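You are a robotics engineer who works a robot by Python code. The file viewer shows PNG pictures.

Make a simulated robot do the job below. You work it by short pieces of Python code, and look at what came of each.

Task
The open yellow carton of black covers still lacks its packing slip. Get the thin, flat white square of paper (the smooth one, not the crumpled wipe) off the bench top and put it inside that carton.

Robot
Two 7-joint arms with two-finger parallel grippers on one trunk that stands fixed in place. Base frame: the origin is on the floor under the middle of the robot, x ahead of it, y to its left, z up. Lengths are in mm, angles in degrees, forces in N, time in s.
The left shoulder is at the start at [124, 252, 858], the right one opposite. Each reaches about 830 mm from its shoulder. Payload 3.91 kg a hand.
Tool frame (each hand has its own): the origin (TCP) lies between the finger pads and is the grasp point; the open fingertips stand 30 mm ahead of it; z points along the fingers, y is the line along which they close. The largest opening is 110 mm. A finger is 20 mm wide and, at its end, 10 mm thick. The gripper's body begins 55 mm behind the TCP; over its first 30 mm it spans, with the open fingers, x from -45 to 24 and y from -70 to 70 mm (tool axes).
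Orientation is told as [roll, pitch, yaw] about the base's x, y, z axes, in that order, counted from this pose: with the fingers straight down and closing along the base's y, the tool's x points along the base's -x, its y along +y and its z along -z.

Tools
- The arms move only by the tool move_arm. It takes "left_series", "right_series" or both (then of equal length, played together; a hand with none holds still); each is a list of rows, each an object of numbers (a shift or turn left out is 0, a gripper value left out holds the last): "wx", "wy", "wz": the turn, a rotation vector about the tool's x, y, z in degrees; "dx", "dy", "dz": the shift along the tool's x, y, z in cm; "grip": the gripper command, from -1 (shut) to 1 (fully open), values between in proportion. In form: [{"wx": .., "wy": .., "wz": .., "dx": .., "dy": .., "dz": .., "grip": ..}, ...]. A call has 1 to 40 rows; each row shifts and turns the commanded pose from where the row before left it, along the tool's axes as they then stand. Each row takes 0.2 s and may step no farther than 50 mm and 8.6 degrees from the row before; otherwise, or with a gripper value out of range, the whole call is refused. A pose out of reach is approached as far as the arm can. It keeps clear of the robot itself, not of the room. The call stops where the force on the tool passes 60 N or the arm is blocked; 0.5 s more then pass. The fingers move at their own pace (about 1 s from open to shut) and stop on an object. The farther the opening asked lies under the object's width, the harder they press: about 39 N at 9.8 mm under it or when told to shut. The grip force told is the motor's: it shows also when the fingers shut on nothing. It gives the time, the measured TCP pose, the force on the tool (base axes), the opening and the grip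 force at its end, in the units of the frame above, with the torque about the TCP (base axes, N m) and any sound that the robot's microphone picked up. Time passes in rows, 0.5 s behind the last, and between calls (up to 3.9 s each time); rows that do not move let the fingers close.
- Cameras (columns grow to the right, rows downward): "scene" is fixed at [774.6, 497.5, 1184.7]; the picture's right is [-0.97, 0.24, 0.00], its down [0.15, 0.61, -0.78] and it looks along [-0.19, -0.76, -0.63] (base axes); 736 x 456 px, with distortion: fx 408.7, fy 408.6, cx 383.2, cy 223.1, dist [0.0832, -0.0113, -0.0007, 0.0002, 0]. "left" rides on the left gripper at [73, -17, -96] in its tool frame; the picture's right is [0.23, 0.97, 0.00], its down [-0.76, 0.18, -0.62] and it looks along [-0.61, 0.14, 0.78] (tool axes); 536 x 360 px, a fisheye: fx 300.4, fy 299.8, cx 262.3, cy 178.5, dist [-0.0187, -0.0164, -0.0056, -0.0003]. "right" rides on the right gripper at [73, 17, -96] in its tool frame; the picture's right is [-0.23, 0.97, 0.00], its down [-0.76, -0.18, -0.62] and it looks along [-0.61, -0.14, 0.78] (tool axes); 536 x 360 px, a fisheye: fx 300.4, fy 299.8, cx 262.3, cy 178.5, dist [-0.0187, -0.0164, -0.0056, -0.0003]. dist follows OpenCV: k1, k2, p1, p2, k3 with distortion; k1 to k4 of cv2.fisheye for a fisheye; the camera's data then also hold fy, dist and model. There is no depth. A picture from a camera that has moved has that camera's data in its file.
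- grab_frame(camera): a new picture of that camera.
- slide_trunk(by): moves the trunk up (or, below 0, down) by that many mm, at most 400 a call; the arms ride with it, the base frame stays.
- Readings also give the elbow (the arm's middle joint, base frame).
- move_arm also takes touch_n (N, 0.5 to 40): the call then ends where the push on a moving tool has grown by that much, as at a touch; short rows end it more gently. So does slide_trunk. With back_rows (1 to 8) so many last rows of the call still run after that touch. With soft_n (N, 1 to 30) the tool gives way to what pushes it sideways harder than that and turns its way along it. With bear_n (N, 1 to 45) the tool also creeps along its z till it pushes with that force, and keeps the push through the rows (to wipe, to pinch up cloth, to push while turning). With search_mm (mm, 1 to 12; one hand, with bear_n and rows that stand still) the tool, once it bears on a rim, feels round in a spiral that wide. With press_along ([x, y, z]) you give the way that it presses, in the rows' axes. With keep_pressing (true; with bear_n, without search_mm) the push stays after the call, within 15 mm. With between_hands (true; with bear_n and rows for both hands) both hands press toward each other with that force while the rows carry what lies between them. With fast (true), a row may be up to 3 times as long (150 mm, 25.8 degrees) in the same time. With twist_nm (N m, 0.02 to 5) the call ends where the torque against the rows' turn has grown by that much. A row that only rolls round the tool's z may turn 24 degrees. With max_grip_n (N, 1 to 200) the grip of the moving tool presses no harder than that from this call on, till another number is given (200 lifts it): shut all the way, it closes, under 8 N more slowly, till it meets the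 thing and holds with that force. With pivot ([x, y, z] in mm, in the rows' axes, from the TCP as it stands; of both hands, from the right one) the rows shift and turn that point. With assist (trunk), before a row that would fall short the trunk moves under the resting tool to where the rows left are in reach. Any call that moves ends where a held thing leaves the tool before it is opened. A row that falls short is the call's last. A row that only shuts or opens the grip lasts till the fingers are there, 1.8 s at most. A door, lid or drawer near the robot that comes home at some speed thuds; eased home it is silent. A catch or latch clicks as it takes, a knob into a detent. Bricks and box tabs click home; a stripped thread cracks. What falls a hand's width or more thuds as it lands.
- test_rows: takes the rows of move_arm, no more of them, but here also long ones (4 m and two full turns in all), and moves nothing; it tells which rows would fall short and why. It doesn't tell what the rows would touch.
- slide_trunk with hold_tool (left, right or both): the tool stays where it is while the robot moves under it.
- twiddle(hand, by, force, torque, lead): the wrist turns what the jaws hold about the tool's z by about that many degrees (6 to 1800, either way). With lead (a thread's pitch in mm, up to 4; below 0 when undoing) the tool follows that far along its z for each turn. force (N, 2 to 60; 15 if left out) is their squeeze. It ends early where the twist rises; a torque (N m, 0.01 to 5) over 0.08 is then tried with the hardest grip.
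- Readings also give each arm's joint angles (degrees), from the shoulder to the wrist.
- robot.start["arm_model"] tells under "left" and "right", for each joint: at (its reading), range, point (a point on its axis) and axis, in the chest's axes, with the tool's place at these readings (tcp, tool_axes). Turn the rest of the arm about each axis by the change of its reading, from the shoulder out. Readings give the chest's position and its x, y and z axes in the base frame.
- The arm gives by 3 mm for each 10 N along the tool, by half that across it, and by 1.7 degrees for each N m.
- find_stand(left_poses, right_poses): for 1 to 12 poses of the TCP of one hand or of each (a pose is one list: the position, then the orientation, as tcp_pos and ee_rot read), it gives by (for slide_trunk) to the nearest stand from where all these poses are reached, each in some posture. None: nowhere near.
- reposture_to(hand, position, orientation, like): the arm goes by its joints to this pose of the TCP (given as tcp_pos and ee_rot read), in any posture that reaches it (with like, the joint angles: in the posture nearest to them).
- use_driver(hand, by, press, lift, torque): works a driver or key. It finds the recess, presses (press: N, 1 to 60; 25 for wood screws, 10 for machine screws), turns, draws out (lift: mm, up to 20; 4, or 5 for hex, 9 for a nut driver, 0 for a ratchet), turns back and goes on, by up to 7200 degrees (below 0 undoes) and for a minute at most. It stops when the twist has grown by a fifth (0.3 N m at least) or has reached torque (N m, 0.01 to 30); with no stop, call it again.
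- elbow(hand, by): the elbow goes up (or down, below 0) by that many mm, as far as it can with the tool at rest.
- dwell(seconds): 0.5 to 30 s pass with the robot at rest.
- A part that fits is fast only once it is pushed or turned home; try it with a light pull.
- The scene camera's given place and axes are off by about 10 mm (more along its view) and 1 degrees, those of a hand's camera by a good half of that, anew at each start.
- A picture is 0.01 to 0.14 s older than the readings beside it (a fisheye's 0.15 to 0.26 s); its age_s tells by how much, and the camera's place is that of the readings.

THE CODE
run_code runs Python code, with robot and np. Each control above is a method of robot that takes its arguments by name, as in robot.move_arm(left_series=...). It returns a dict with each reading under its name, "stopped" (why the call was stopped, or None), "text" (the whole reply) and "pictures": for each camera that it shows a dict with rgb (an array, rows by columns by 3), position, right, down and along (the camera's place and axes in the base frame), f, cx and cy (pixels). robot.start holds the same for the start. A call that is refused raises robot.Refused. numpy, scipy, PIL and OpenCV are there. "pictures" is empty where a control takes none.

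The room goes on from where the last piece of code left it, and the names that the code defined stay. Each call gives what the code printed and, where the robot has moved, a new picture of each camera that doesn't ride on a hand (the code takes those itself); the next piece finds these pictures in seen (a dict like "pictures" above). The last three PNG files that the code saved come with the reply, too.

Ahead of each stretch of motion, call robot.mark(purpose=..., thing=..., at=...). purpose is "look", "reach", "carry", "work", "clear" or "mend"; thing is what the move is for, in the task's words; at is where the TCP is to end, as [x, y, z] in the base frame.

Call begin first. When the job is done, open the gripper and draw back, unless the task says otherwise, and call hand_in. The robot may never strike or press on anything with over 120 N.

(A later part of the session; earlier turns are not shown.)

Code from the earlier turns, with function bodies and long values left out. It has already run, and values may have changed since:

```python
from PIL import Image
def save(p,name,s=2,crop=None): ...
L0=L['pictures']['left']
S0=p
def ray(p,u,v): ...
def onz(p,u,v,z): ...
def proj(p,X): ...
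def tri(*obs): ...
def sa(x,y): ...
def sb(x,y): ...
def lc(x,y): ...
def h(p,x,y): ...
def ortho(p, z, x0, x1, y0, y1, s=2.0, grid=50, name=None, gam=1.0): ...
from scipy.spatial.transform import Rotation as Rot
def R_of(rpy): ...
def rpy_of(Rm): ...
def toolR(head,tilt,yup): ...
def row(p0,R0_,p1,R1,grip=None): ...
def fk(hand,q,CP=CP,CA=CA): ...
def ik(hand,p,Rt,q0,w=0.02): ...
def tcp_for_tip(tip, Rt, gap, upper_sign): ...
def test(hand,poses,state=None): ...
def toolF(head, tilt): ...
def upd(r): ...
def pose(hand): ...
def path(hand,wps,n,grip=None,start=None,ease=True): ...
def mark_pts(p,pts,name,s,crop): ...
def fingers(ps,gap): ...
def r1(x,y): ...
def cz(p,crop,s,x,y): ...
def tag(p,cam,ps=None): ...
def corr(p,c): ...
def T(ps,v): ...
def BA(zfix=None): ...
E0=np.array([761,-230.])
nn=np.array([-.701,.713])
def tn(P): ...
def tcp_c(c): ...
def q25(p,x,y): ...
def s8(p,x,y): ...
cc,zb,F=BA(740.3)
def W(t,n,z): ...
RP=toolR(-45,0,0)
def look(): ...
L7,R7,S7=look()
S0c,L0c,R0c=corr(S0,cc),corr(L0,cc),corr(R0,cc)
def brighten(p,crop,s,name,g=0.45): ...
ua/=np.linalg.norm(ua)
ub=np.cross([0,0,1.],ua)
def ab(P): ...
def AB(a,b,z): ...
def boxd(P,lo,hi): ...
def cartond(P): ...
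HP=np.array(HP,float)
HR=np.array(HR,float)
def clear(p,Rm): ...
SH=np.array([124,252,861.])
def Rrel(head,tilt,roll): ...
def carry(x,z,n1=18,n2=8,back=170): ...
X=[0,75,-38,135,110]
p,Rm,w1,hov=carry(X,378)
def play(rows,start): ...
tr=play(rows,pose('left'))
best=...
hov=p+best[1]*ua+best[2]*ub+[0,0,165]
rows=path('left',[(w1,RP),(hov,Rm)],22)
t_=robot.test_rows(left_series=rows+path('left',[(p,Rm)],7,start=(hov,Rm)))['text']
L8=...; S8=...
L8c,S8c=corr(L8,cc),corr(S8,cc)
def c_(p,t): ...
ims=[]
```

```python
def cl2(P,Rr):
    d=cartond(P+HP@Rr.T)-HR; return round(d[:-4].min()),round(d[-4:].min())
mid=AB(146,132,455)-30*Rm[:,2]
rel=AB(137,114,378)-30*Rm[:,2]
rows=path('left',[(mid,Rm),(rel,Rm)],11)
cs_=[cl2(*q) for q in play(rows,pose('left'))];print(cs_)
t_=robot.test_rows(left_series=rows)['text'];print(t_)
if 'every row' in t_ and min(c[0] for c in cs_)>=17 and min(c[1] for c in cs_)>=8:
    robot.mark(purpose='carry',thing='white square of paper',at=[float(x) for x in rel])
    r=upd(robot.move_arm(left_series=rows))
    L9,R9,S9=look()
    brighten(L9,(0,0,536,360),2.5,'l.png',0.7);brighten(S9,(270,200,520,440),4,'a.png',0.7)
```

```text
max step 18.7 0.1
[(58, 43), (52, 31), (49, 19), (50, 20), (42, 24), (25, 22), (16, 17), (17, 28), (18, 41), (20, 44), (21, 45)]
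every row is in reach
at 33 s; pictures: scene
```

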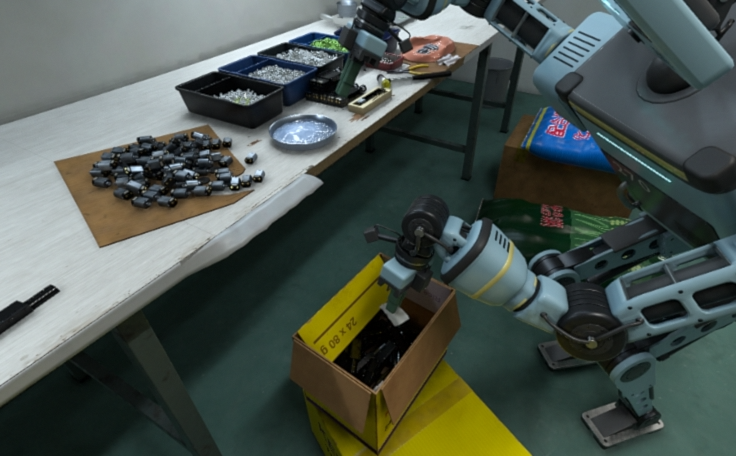

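```python
mid=AB(146,127,455)-30*Rm[:,2]
rel=AB(137,112,378)-30*Rm[:,2]
rows=path('left',[(mid,Rm),(rel,Rm)],11)
cs_=[cl2(*q) for q in play(rows,pose('left'))];print(cs_)
t_=robot.test_rows(left_series=rows)['text'];print(t_)
if 'every row' in t_ and min(c[0] for c in cs_)>=17 and min(c[1] for c in cs_)>=8:
    robot.mark(purpose='carry',thing='white square of paper',at=[float(x) for x in rel])
    r=upd(robot.move_arm(left_series=rows))
    L9,R9,S9=look()
    brighten(L9,(0,0,536,360),2.5,'l.png',0.7);brighten(S9,(270,200,520,440),4,'a.png',0.7)
```

```text
max step 18.8 0.1
[(58, 43), (53, 32), (52, 22), (54, 24), (43, 28), (28, 18), (20, 13), (21, 26), (21, 44), (22, 46), (23, 47)]
every row is in reach
time_s: 35.7
left_tcp_pos: [634.9, -49.1, 407.3]
left_ee_rot: [-11.7, 9.1, 127.0]
left_wrist_force: [0.2, 0.4, -0.4]
left_wrist_torque: [0.02, 0.01, -0.03]
left_finger_gap: 1.6
left_grip_force: 39.2
left_joint angles: [82.5, -18.7, -33.4, 44.8, -0.9, -75.1, 165.8]
left_elbow: [338.9, 128.5, 634.3]
right_tcp_pos: [639.6, -352.1, 873.5]
right_ee_rot: [0.1, -29.9, 9.9]
right_wrist_force: [-1.2, 0.0, 0.2]
right_wrist_torque: [-0.01, -0.02, 0.03]
right_finger_gap: 1.6
right_grip_force: 0.1
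right_joint angles: [-2.4, 123.2, 60.1, 96.0, 100.8, -69.0, 26.1]
right_elbow: [279.1, -516.0, 993.6]
left joints allow a turn about the tool's z of: [360.0, 0.0]
trunk travel left (down, up): [-128.0, 387.0]
chest position: [108.8, -0.5, 874.7]
chest axes: [[0.7276, 0.0, -0.686], [0.0, 1.0, 0.0], [0.686, 0.0, 0.7276]]
at 36 s; pictures: scene, l.png, a.png
```

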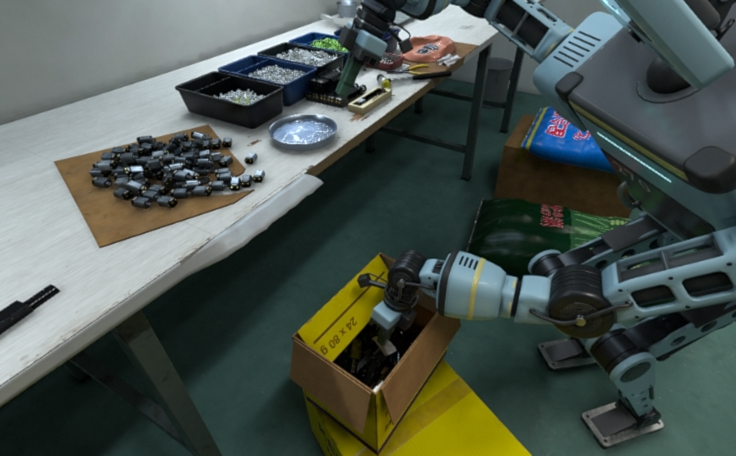

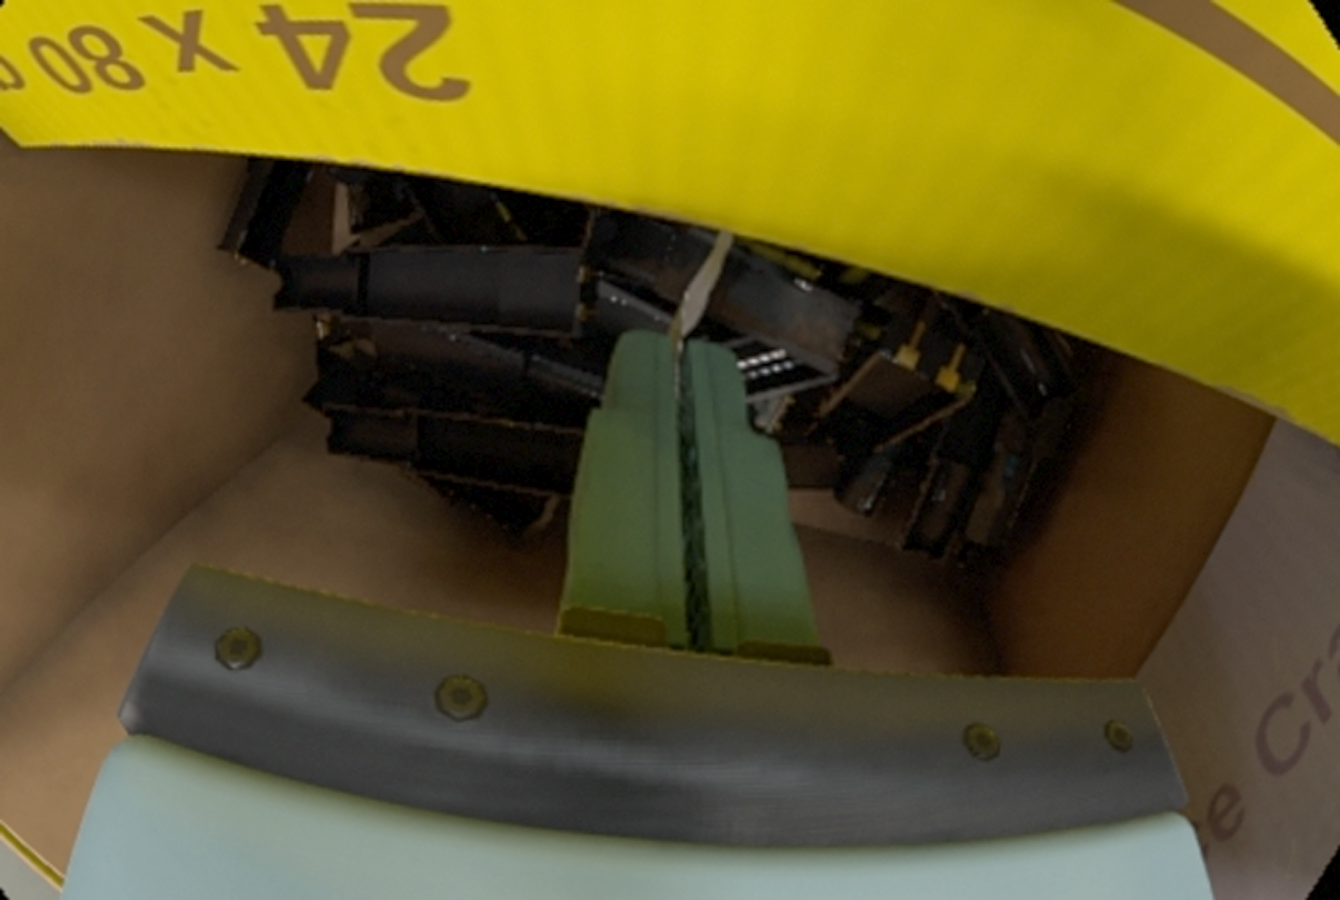

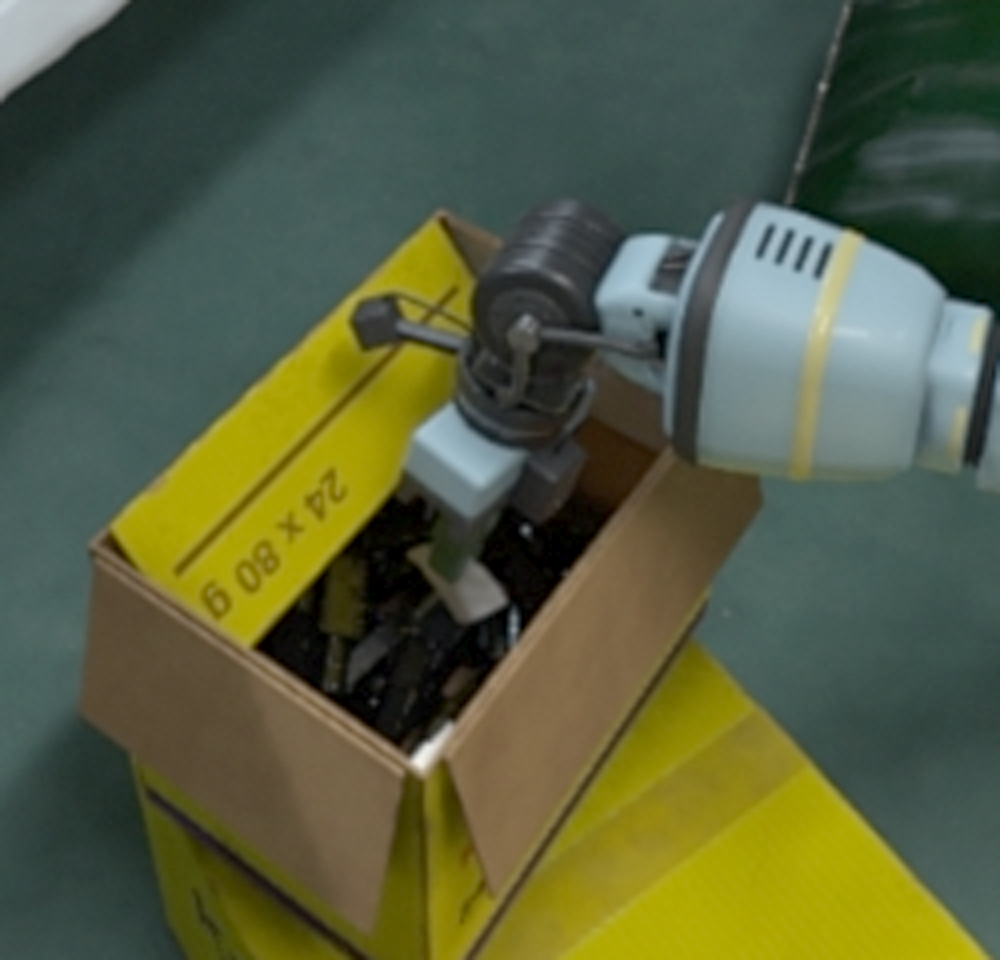

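```python
robot.mark(purpose='clear',thing='white square of paper',at=[float(x) for x in rel])
r=upd(robot.move_arm(left_series=[dict(grip=-0.1)]))
L10,R10,S10=look()
brighten(L10,(0,0,536,360),2.5,'l.png',0.7);brighten(S10,(270,200,520,440),4,'a.png',0.7)
```

```text
time_s: 36.4
left_tcp_pos: [634.9, -49.1, 407.1]
left_ee_rot: [-11.9, 9.1, 127.0]
left_wrist_force: [0.1, 0.4, 1.3]
left_mean force: [-0.12, 0.08, 0.23]
left_wrist_torque: [0.02, 0.02, 0.05]
left_finger_gap: 49.2
left_grip_force: 0.1
left_joint angles: [82.5, -18.7, -33.4, 44.8, -1.0, -75.1, 165.8]
left_elbow: [338.9, 128.5, 634.3]
right_tcp_pos: [639.6, -352.1, 873.4]
right_ee_rot: [0.1, -29.9, 9.9]
right_wrist_force: [-0.4, 0.7, 0.2]
right_mean force: [-0.02, 0.12, 0.27]
right_wrist_torque: [0.02, -0.02, 0.0]
right_finger_gap: 1.6
right_grip_force: 0.0
right_joint angles: [-2.4, 123.2, 60.1, 96.0, 100.8, -69.0, 26.1]
right_elbow: [279.1, -516.0, 993.6]
left joints allow a turn about the tool's z of: [360.0, 0.0]
trunk travel left (down, up): [-128.0, 387.0]
chest position: [108.8, -0.5, 874.7]
chest axes: [[0.7276, 0.0, -0.686], [0.0, 1.0, 0.0], [0.686, 0.0, 0.7276]]
at 37 s; pictures: scene, l.png, a.png
```

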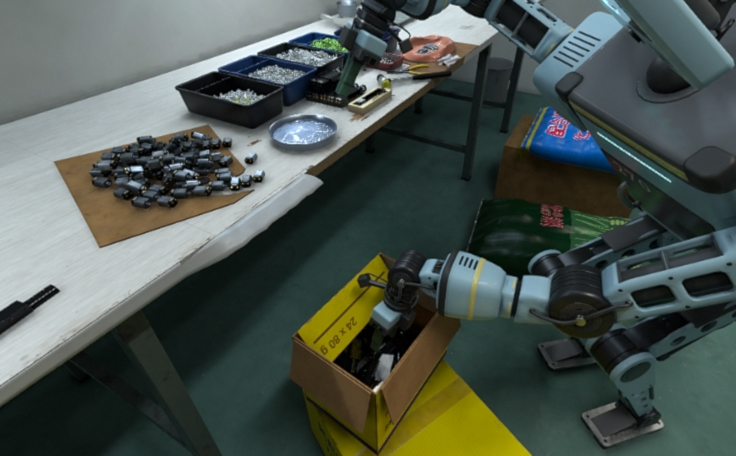

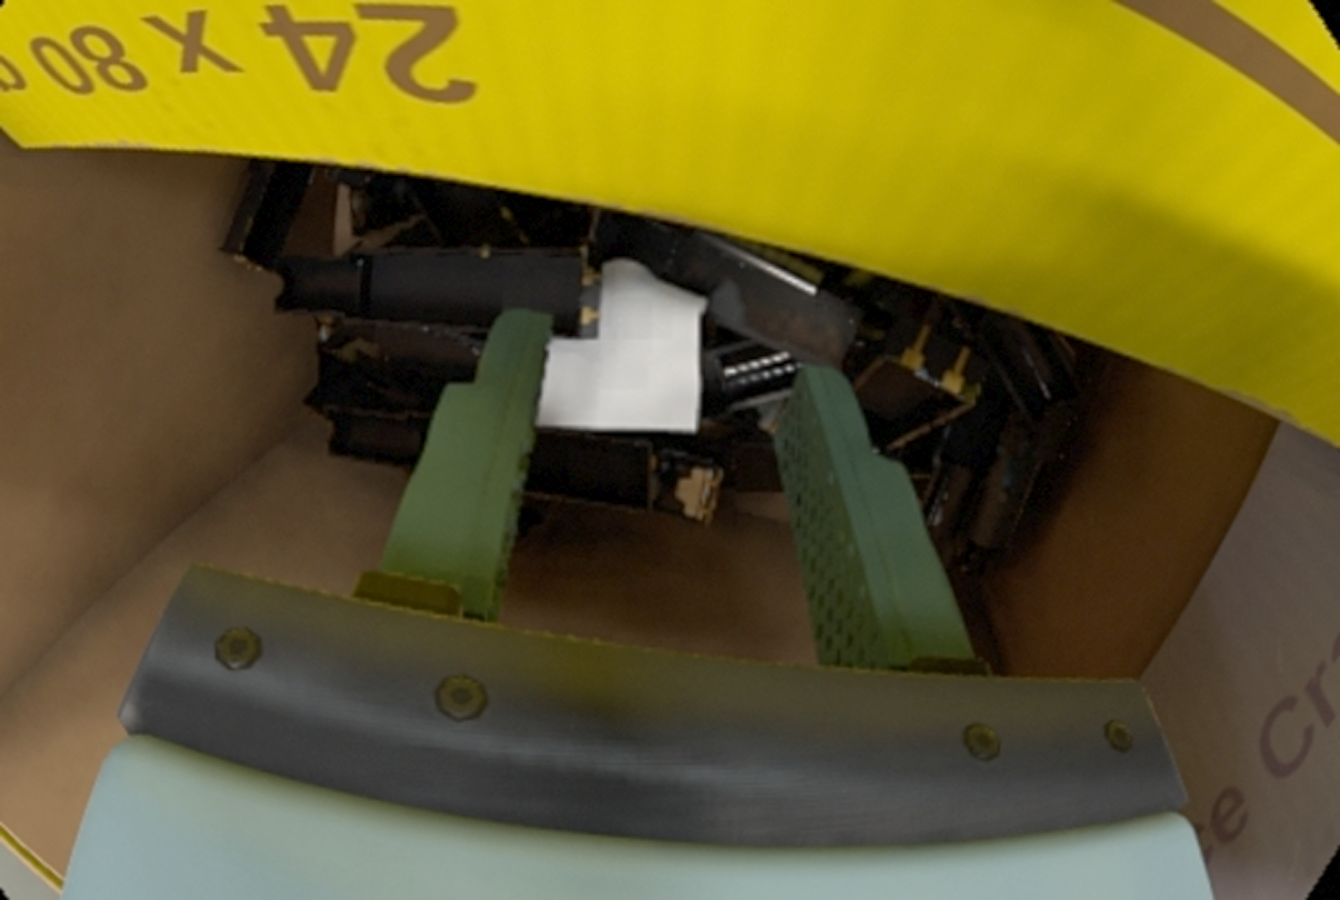

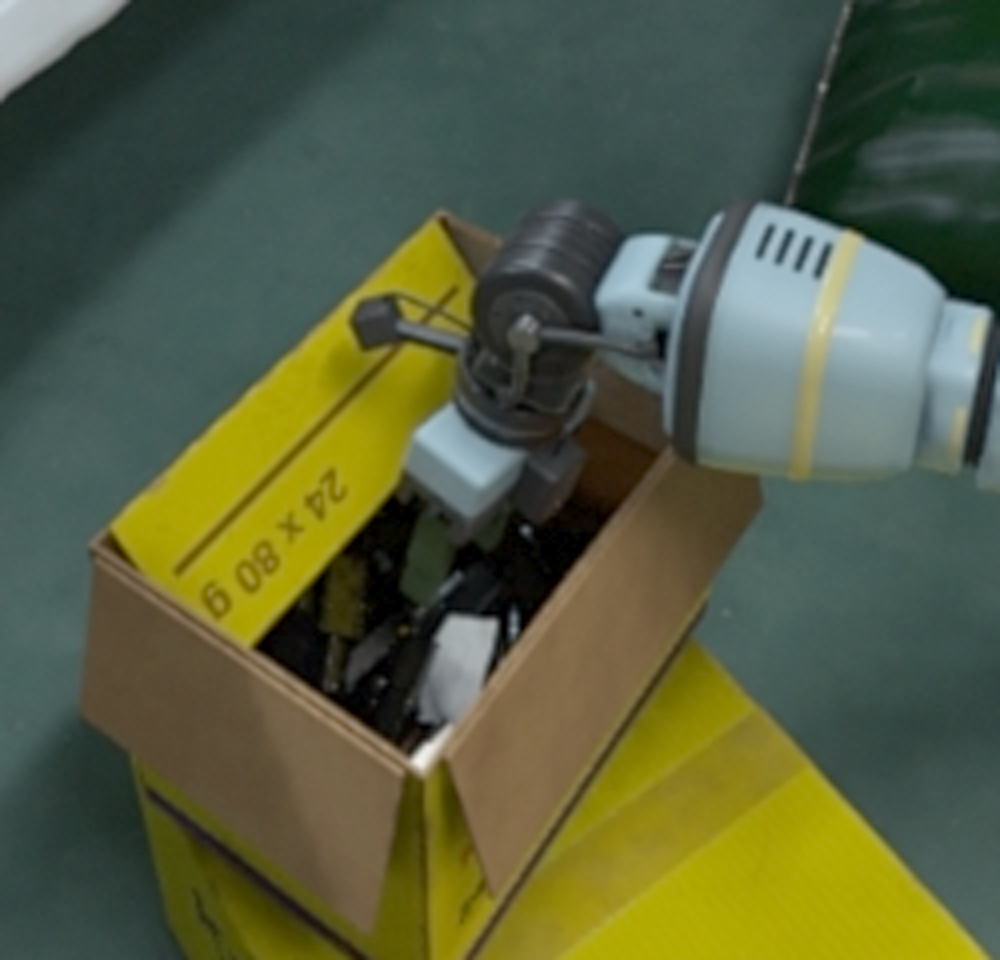

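```python
end=AB(160,165,650)-30*Rm[:,2]
rows=path('left',[(mid,Rm),(AB(154,145,545)-30*Rm[:,2],Rm),(end,Rm@Rot.from_euler('x',8,degrees=True).as_matrix())],12)
for i,r_ in enumerate(rows): r_['grip']=float(np.interp(i,[5,11],[-0.1,1]))
rr=[dict(grip=float(np.interp(i,[4,11],[-0.96,1]))) for i in range(len(rows))]
cs_=[cl2(*q)[0] for q in play(rows,pose('left'))];print(cs_)
t_=robot.test_rows(left_series=rows,right_series=rr)['text'];print(t_)
if 'every row' in t_ and min(cs_)>=16:
    robot.mark(purpose='clear',thing='yellow carton',at=[float(x) for x in end])
    r=upd(robot.move_arm(left_series=rows,right_series=rr))
    L11,R11,S11=look()
    brighten(L11,(0,0,536,360),2.5,'l.png',0.7);save(S11,'a.png',2)
    d=np.abs(S11['rgb'].astype(int)-S0['rgb'].astype(int)).max(2)
    save(np.clip(d*3,0,255).astype(np.uint8),'b.png',2)
```

```text
max step 27.3 2.0
[23, 22, 20, 34, 56, 55, 64, 82, 103, 126, 145, 153]
left hand would fall short: row 11, 12 (row 11: joint 6, 7 at its end (1 is at the shoulder); short by 22.0 mm and 2.0 degrees; another posture of the arm reaches the last pose; with assist the robot looks for a place from which the rows are in reach)
at 37 s; pictures: scene
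```

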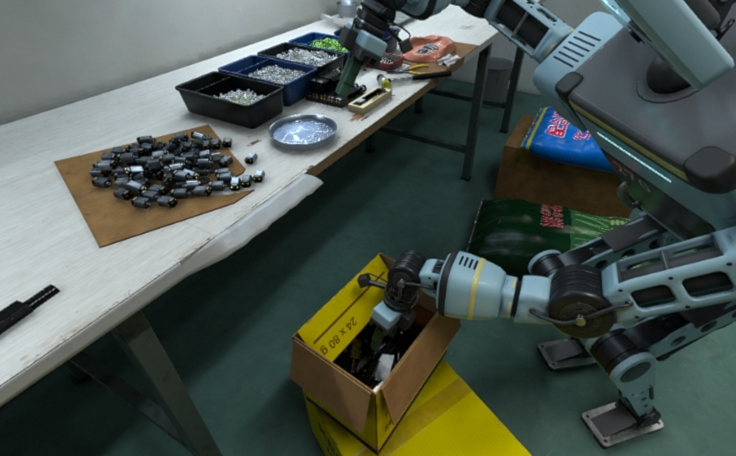

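```python
Re=Rrel(-15,52,-30)
end=AB(160,170,640)-30*Re[:,2]
rows=path('left',[(mid,Rm),(AB(154,145,540)-30*Rm[:,2],Rm),(end,Re)],13)
for i,r_ in enumerate(rows): r_['grip']=float(np.interp(i,[5,11],[-0.1,1]))
rr=[dict(grip=float(np.interp(i,[4,11],[-0.96,1]))) for i in range(len(rows))]
cs_=[cl2(*q)[0] for q in play(rows,pose('left'))];print(cs_)
t_=robot.test_rows(left_series=rows,right_series=rr)['text'];print(t_)
if 'every row' in t_ and min(cs_)>=16:
    robot.mark(purpose='clear',thing='yellow carton',at=[float(x) for x in end])
    r=upd(robot.move_arm(left_series=rows,right_series=rr))
    L11,R11,S11=look()
    brighten(L11,(0,0,536,360),2.5,'l.png',0.7);save(S11,'a.png',2)
    d=np.abs(S11['rgb'].astype(int)-S0['rgb'].astype(int)).max(2)
    save(np.clip(d*3,0,255).astype(np.uint8),'b.png',2)
```

```text
max step 30.4 5.8
[23, 22, 20, 39, 56, 57, 68, 82, 96, 108, 121, 130, 134]
every row is in reach
time_s: 39.9
left_tcp_pos: [604.3, 19.1, 662.9]
left_ee_rot: [-34.0, 18.1, 99.4]
left_wrist_force: [0.3, 0.9, -0.2]
left_wrist_torque: [0.02, 0.04, -0.01]
left_finger_gap: 110.0
left_grip_force: 0.1
left_joint angles: [80.2, -1.0, -36.8, 108.4, 6.7, -103.4, 146.8]
left_elbow: [341.3, 228.0, 611.3]
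right_tcp_pos: [639.6, -352.3, 873.3]
right_ee_rot: [0.2, -30.0, 9.8]
right_wrist_force: [-0.1, 0.1, 0.4]
right_wrist_torque: [0.0, -0.04, 0.01]
right_finger_gap: 109.9
right_grip_force: 0.0
right_joint angles: [-3.6, 122.8, 61.8, 96.0, 100.2, -69.7, 26.1]
right_elbow: [279.1, -515.5, 989.4]
left joints allow a turn about the tool's z of: [360.0, -40.0]
right joints allow a turn about the tool's z of: [150.0, -190.0]
trunk travel left (down, up): [-128.0, 387.0]
chest position: [107.3, -0.7, 874.9]
chest axes: [[0.7279, 0.0, -0.6857], [0.0, 1.0, -0.0001], [0.6857, 0.0001, 0.7279]]
at 40 s; pictures: scene, l.png, a.png, b.png
```

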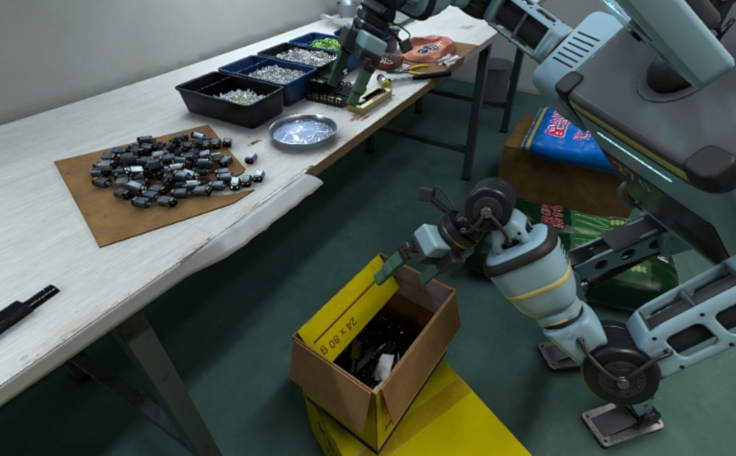

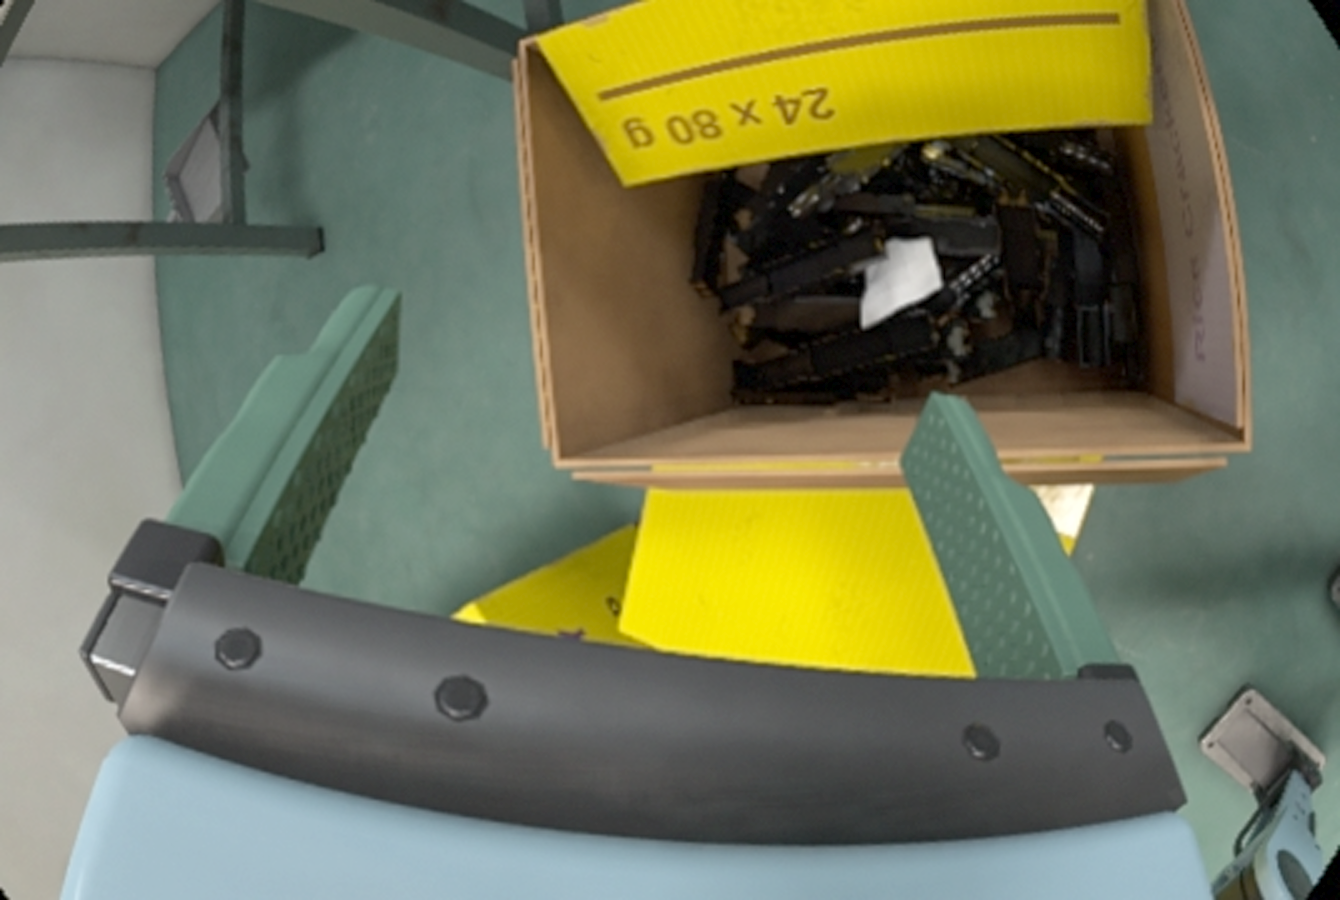

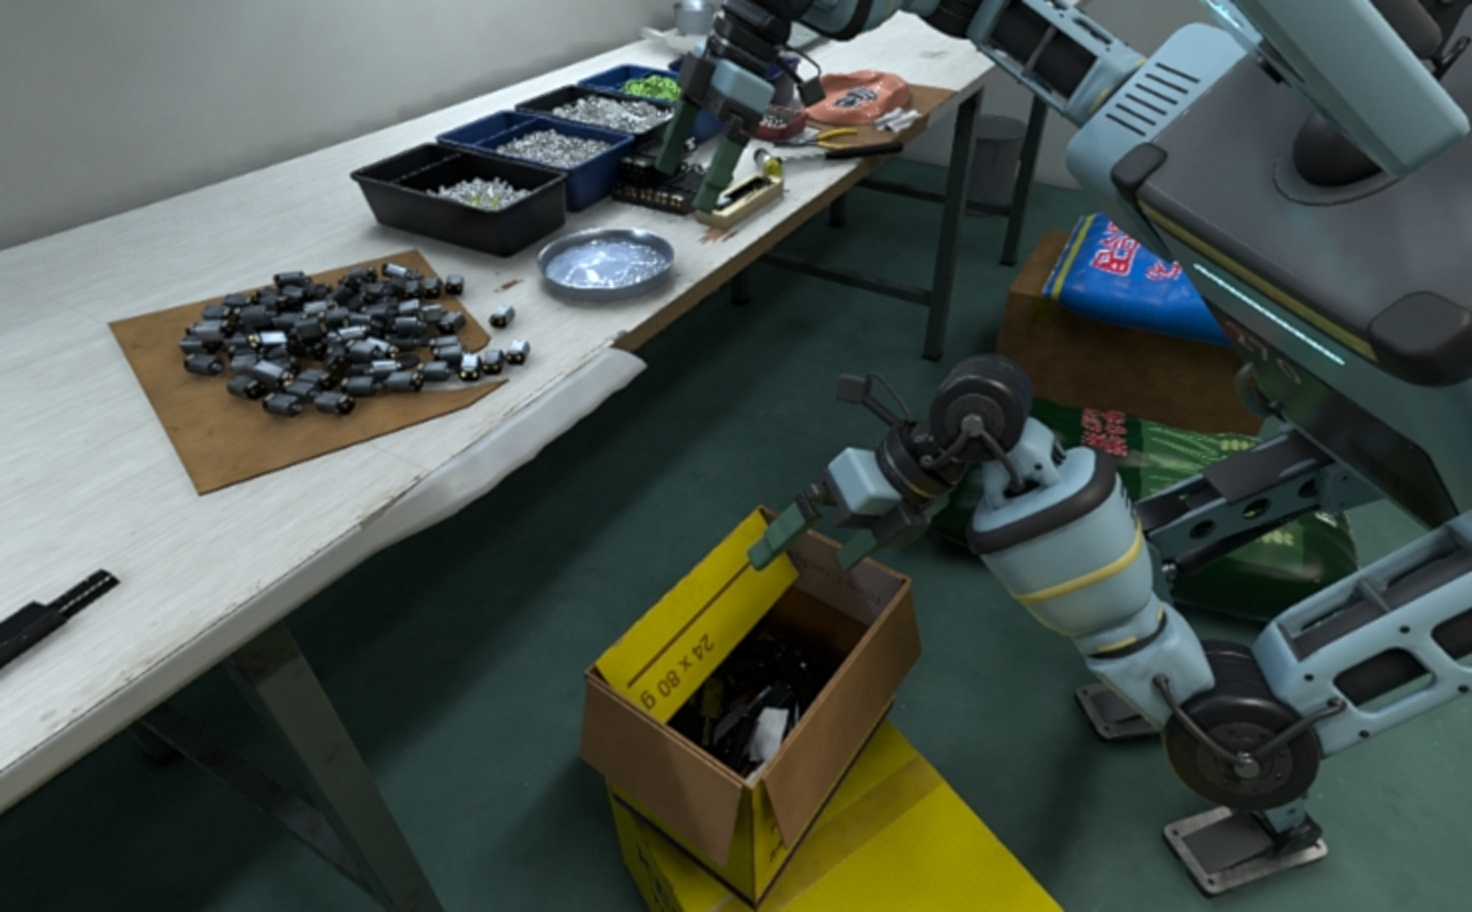

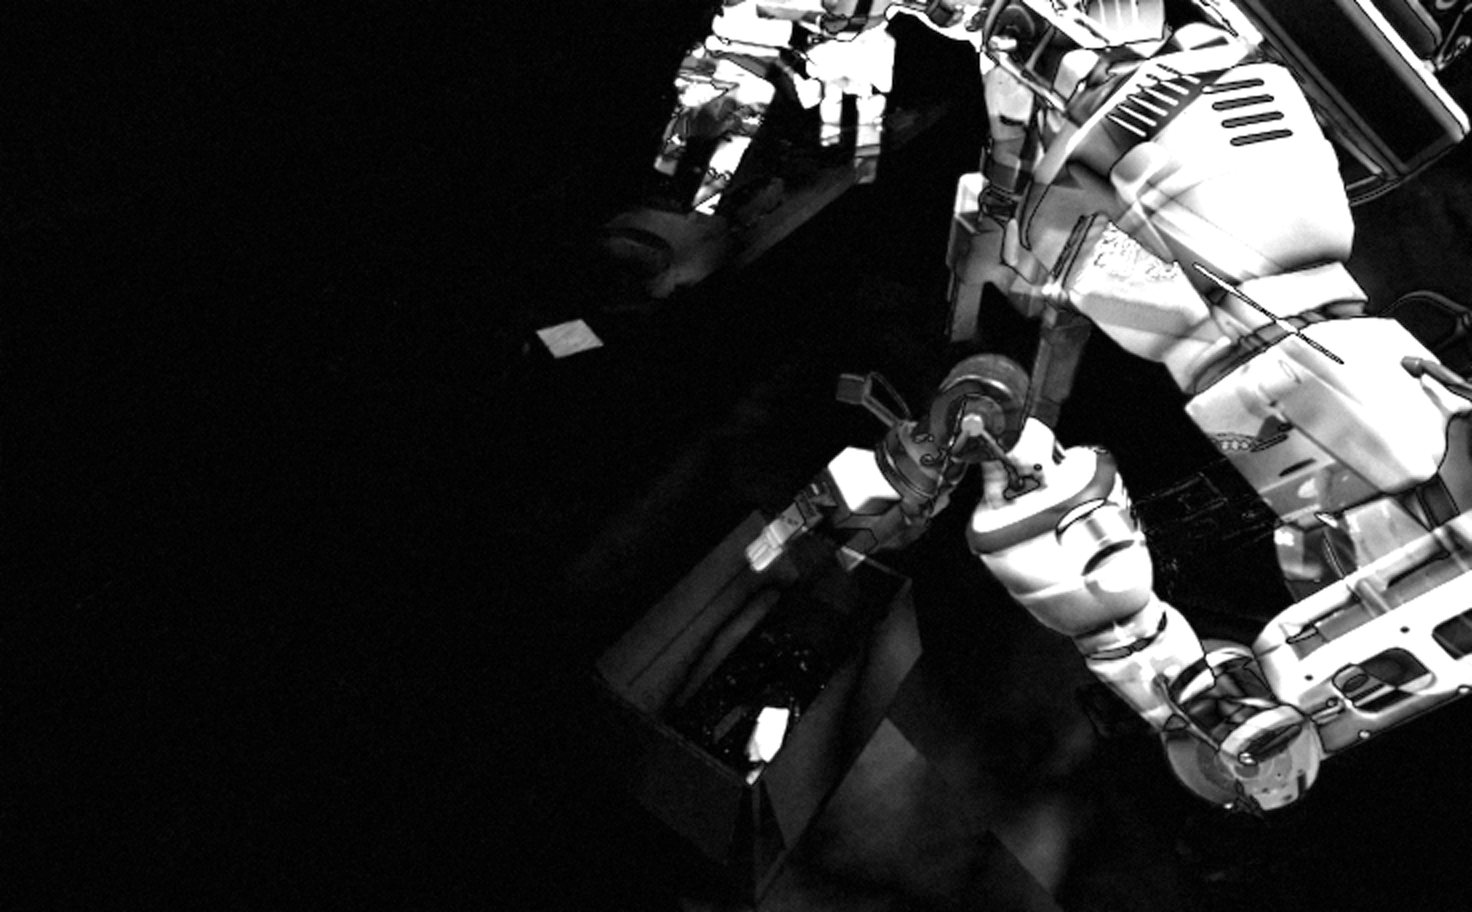

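Request:
hand_in()

```text
Handed in.
```

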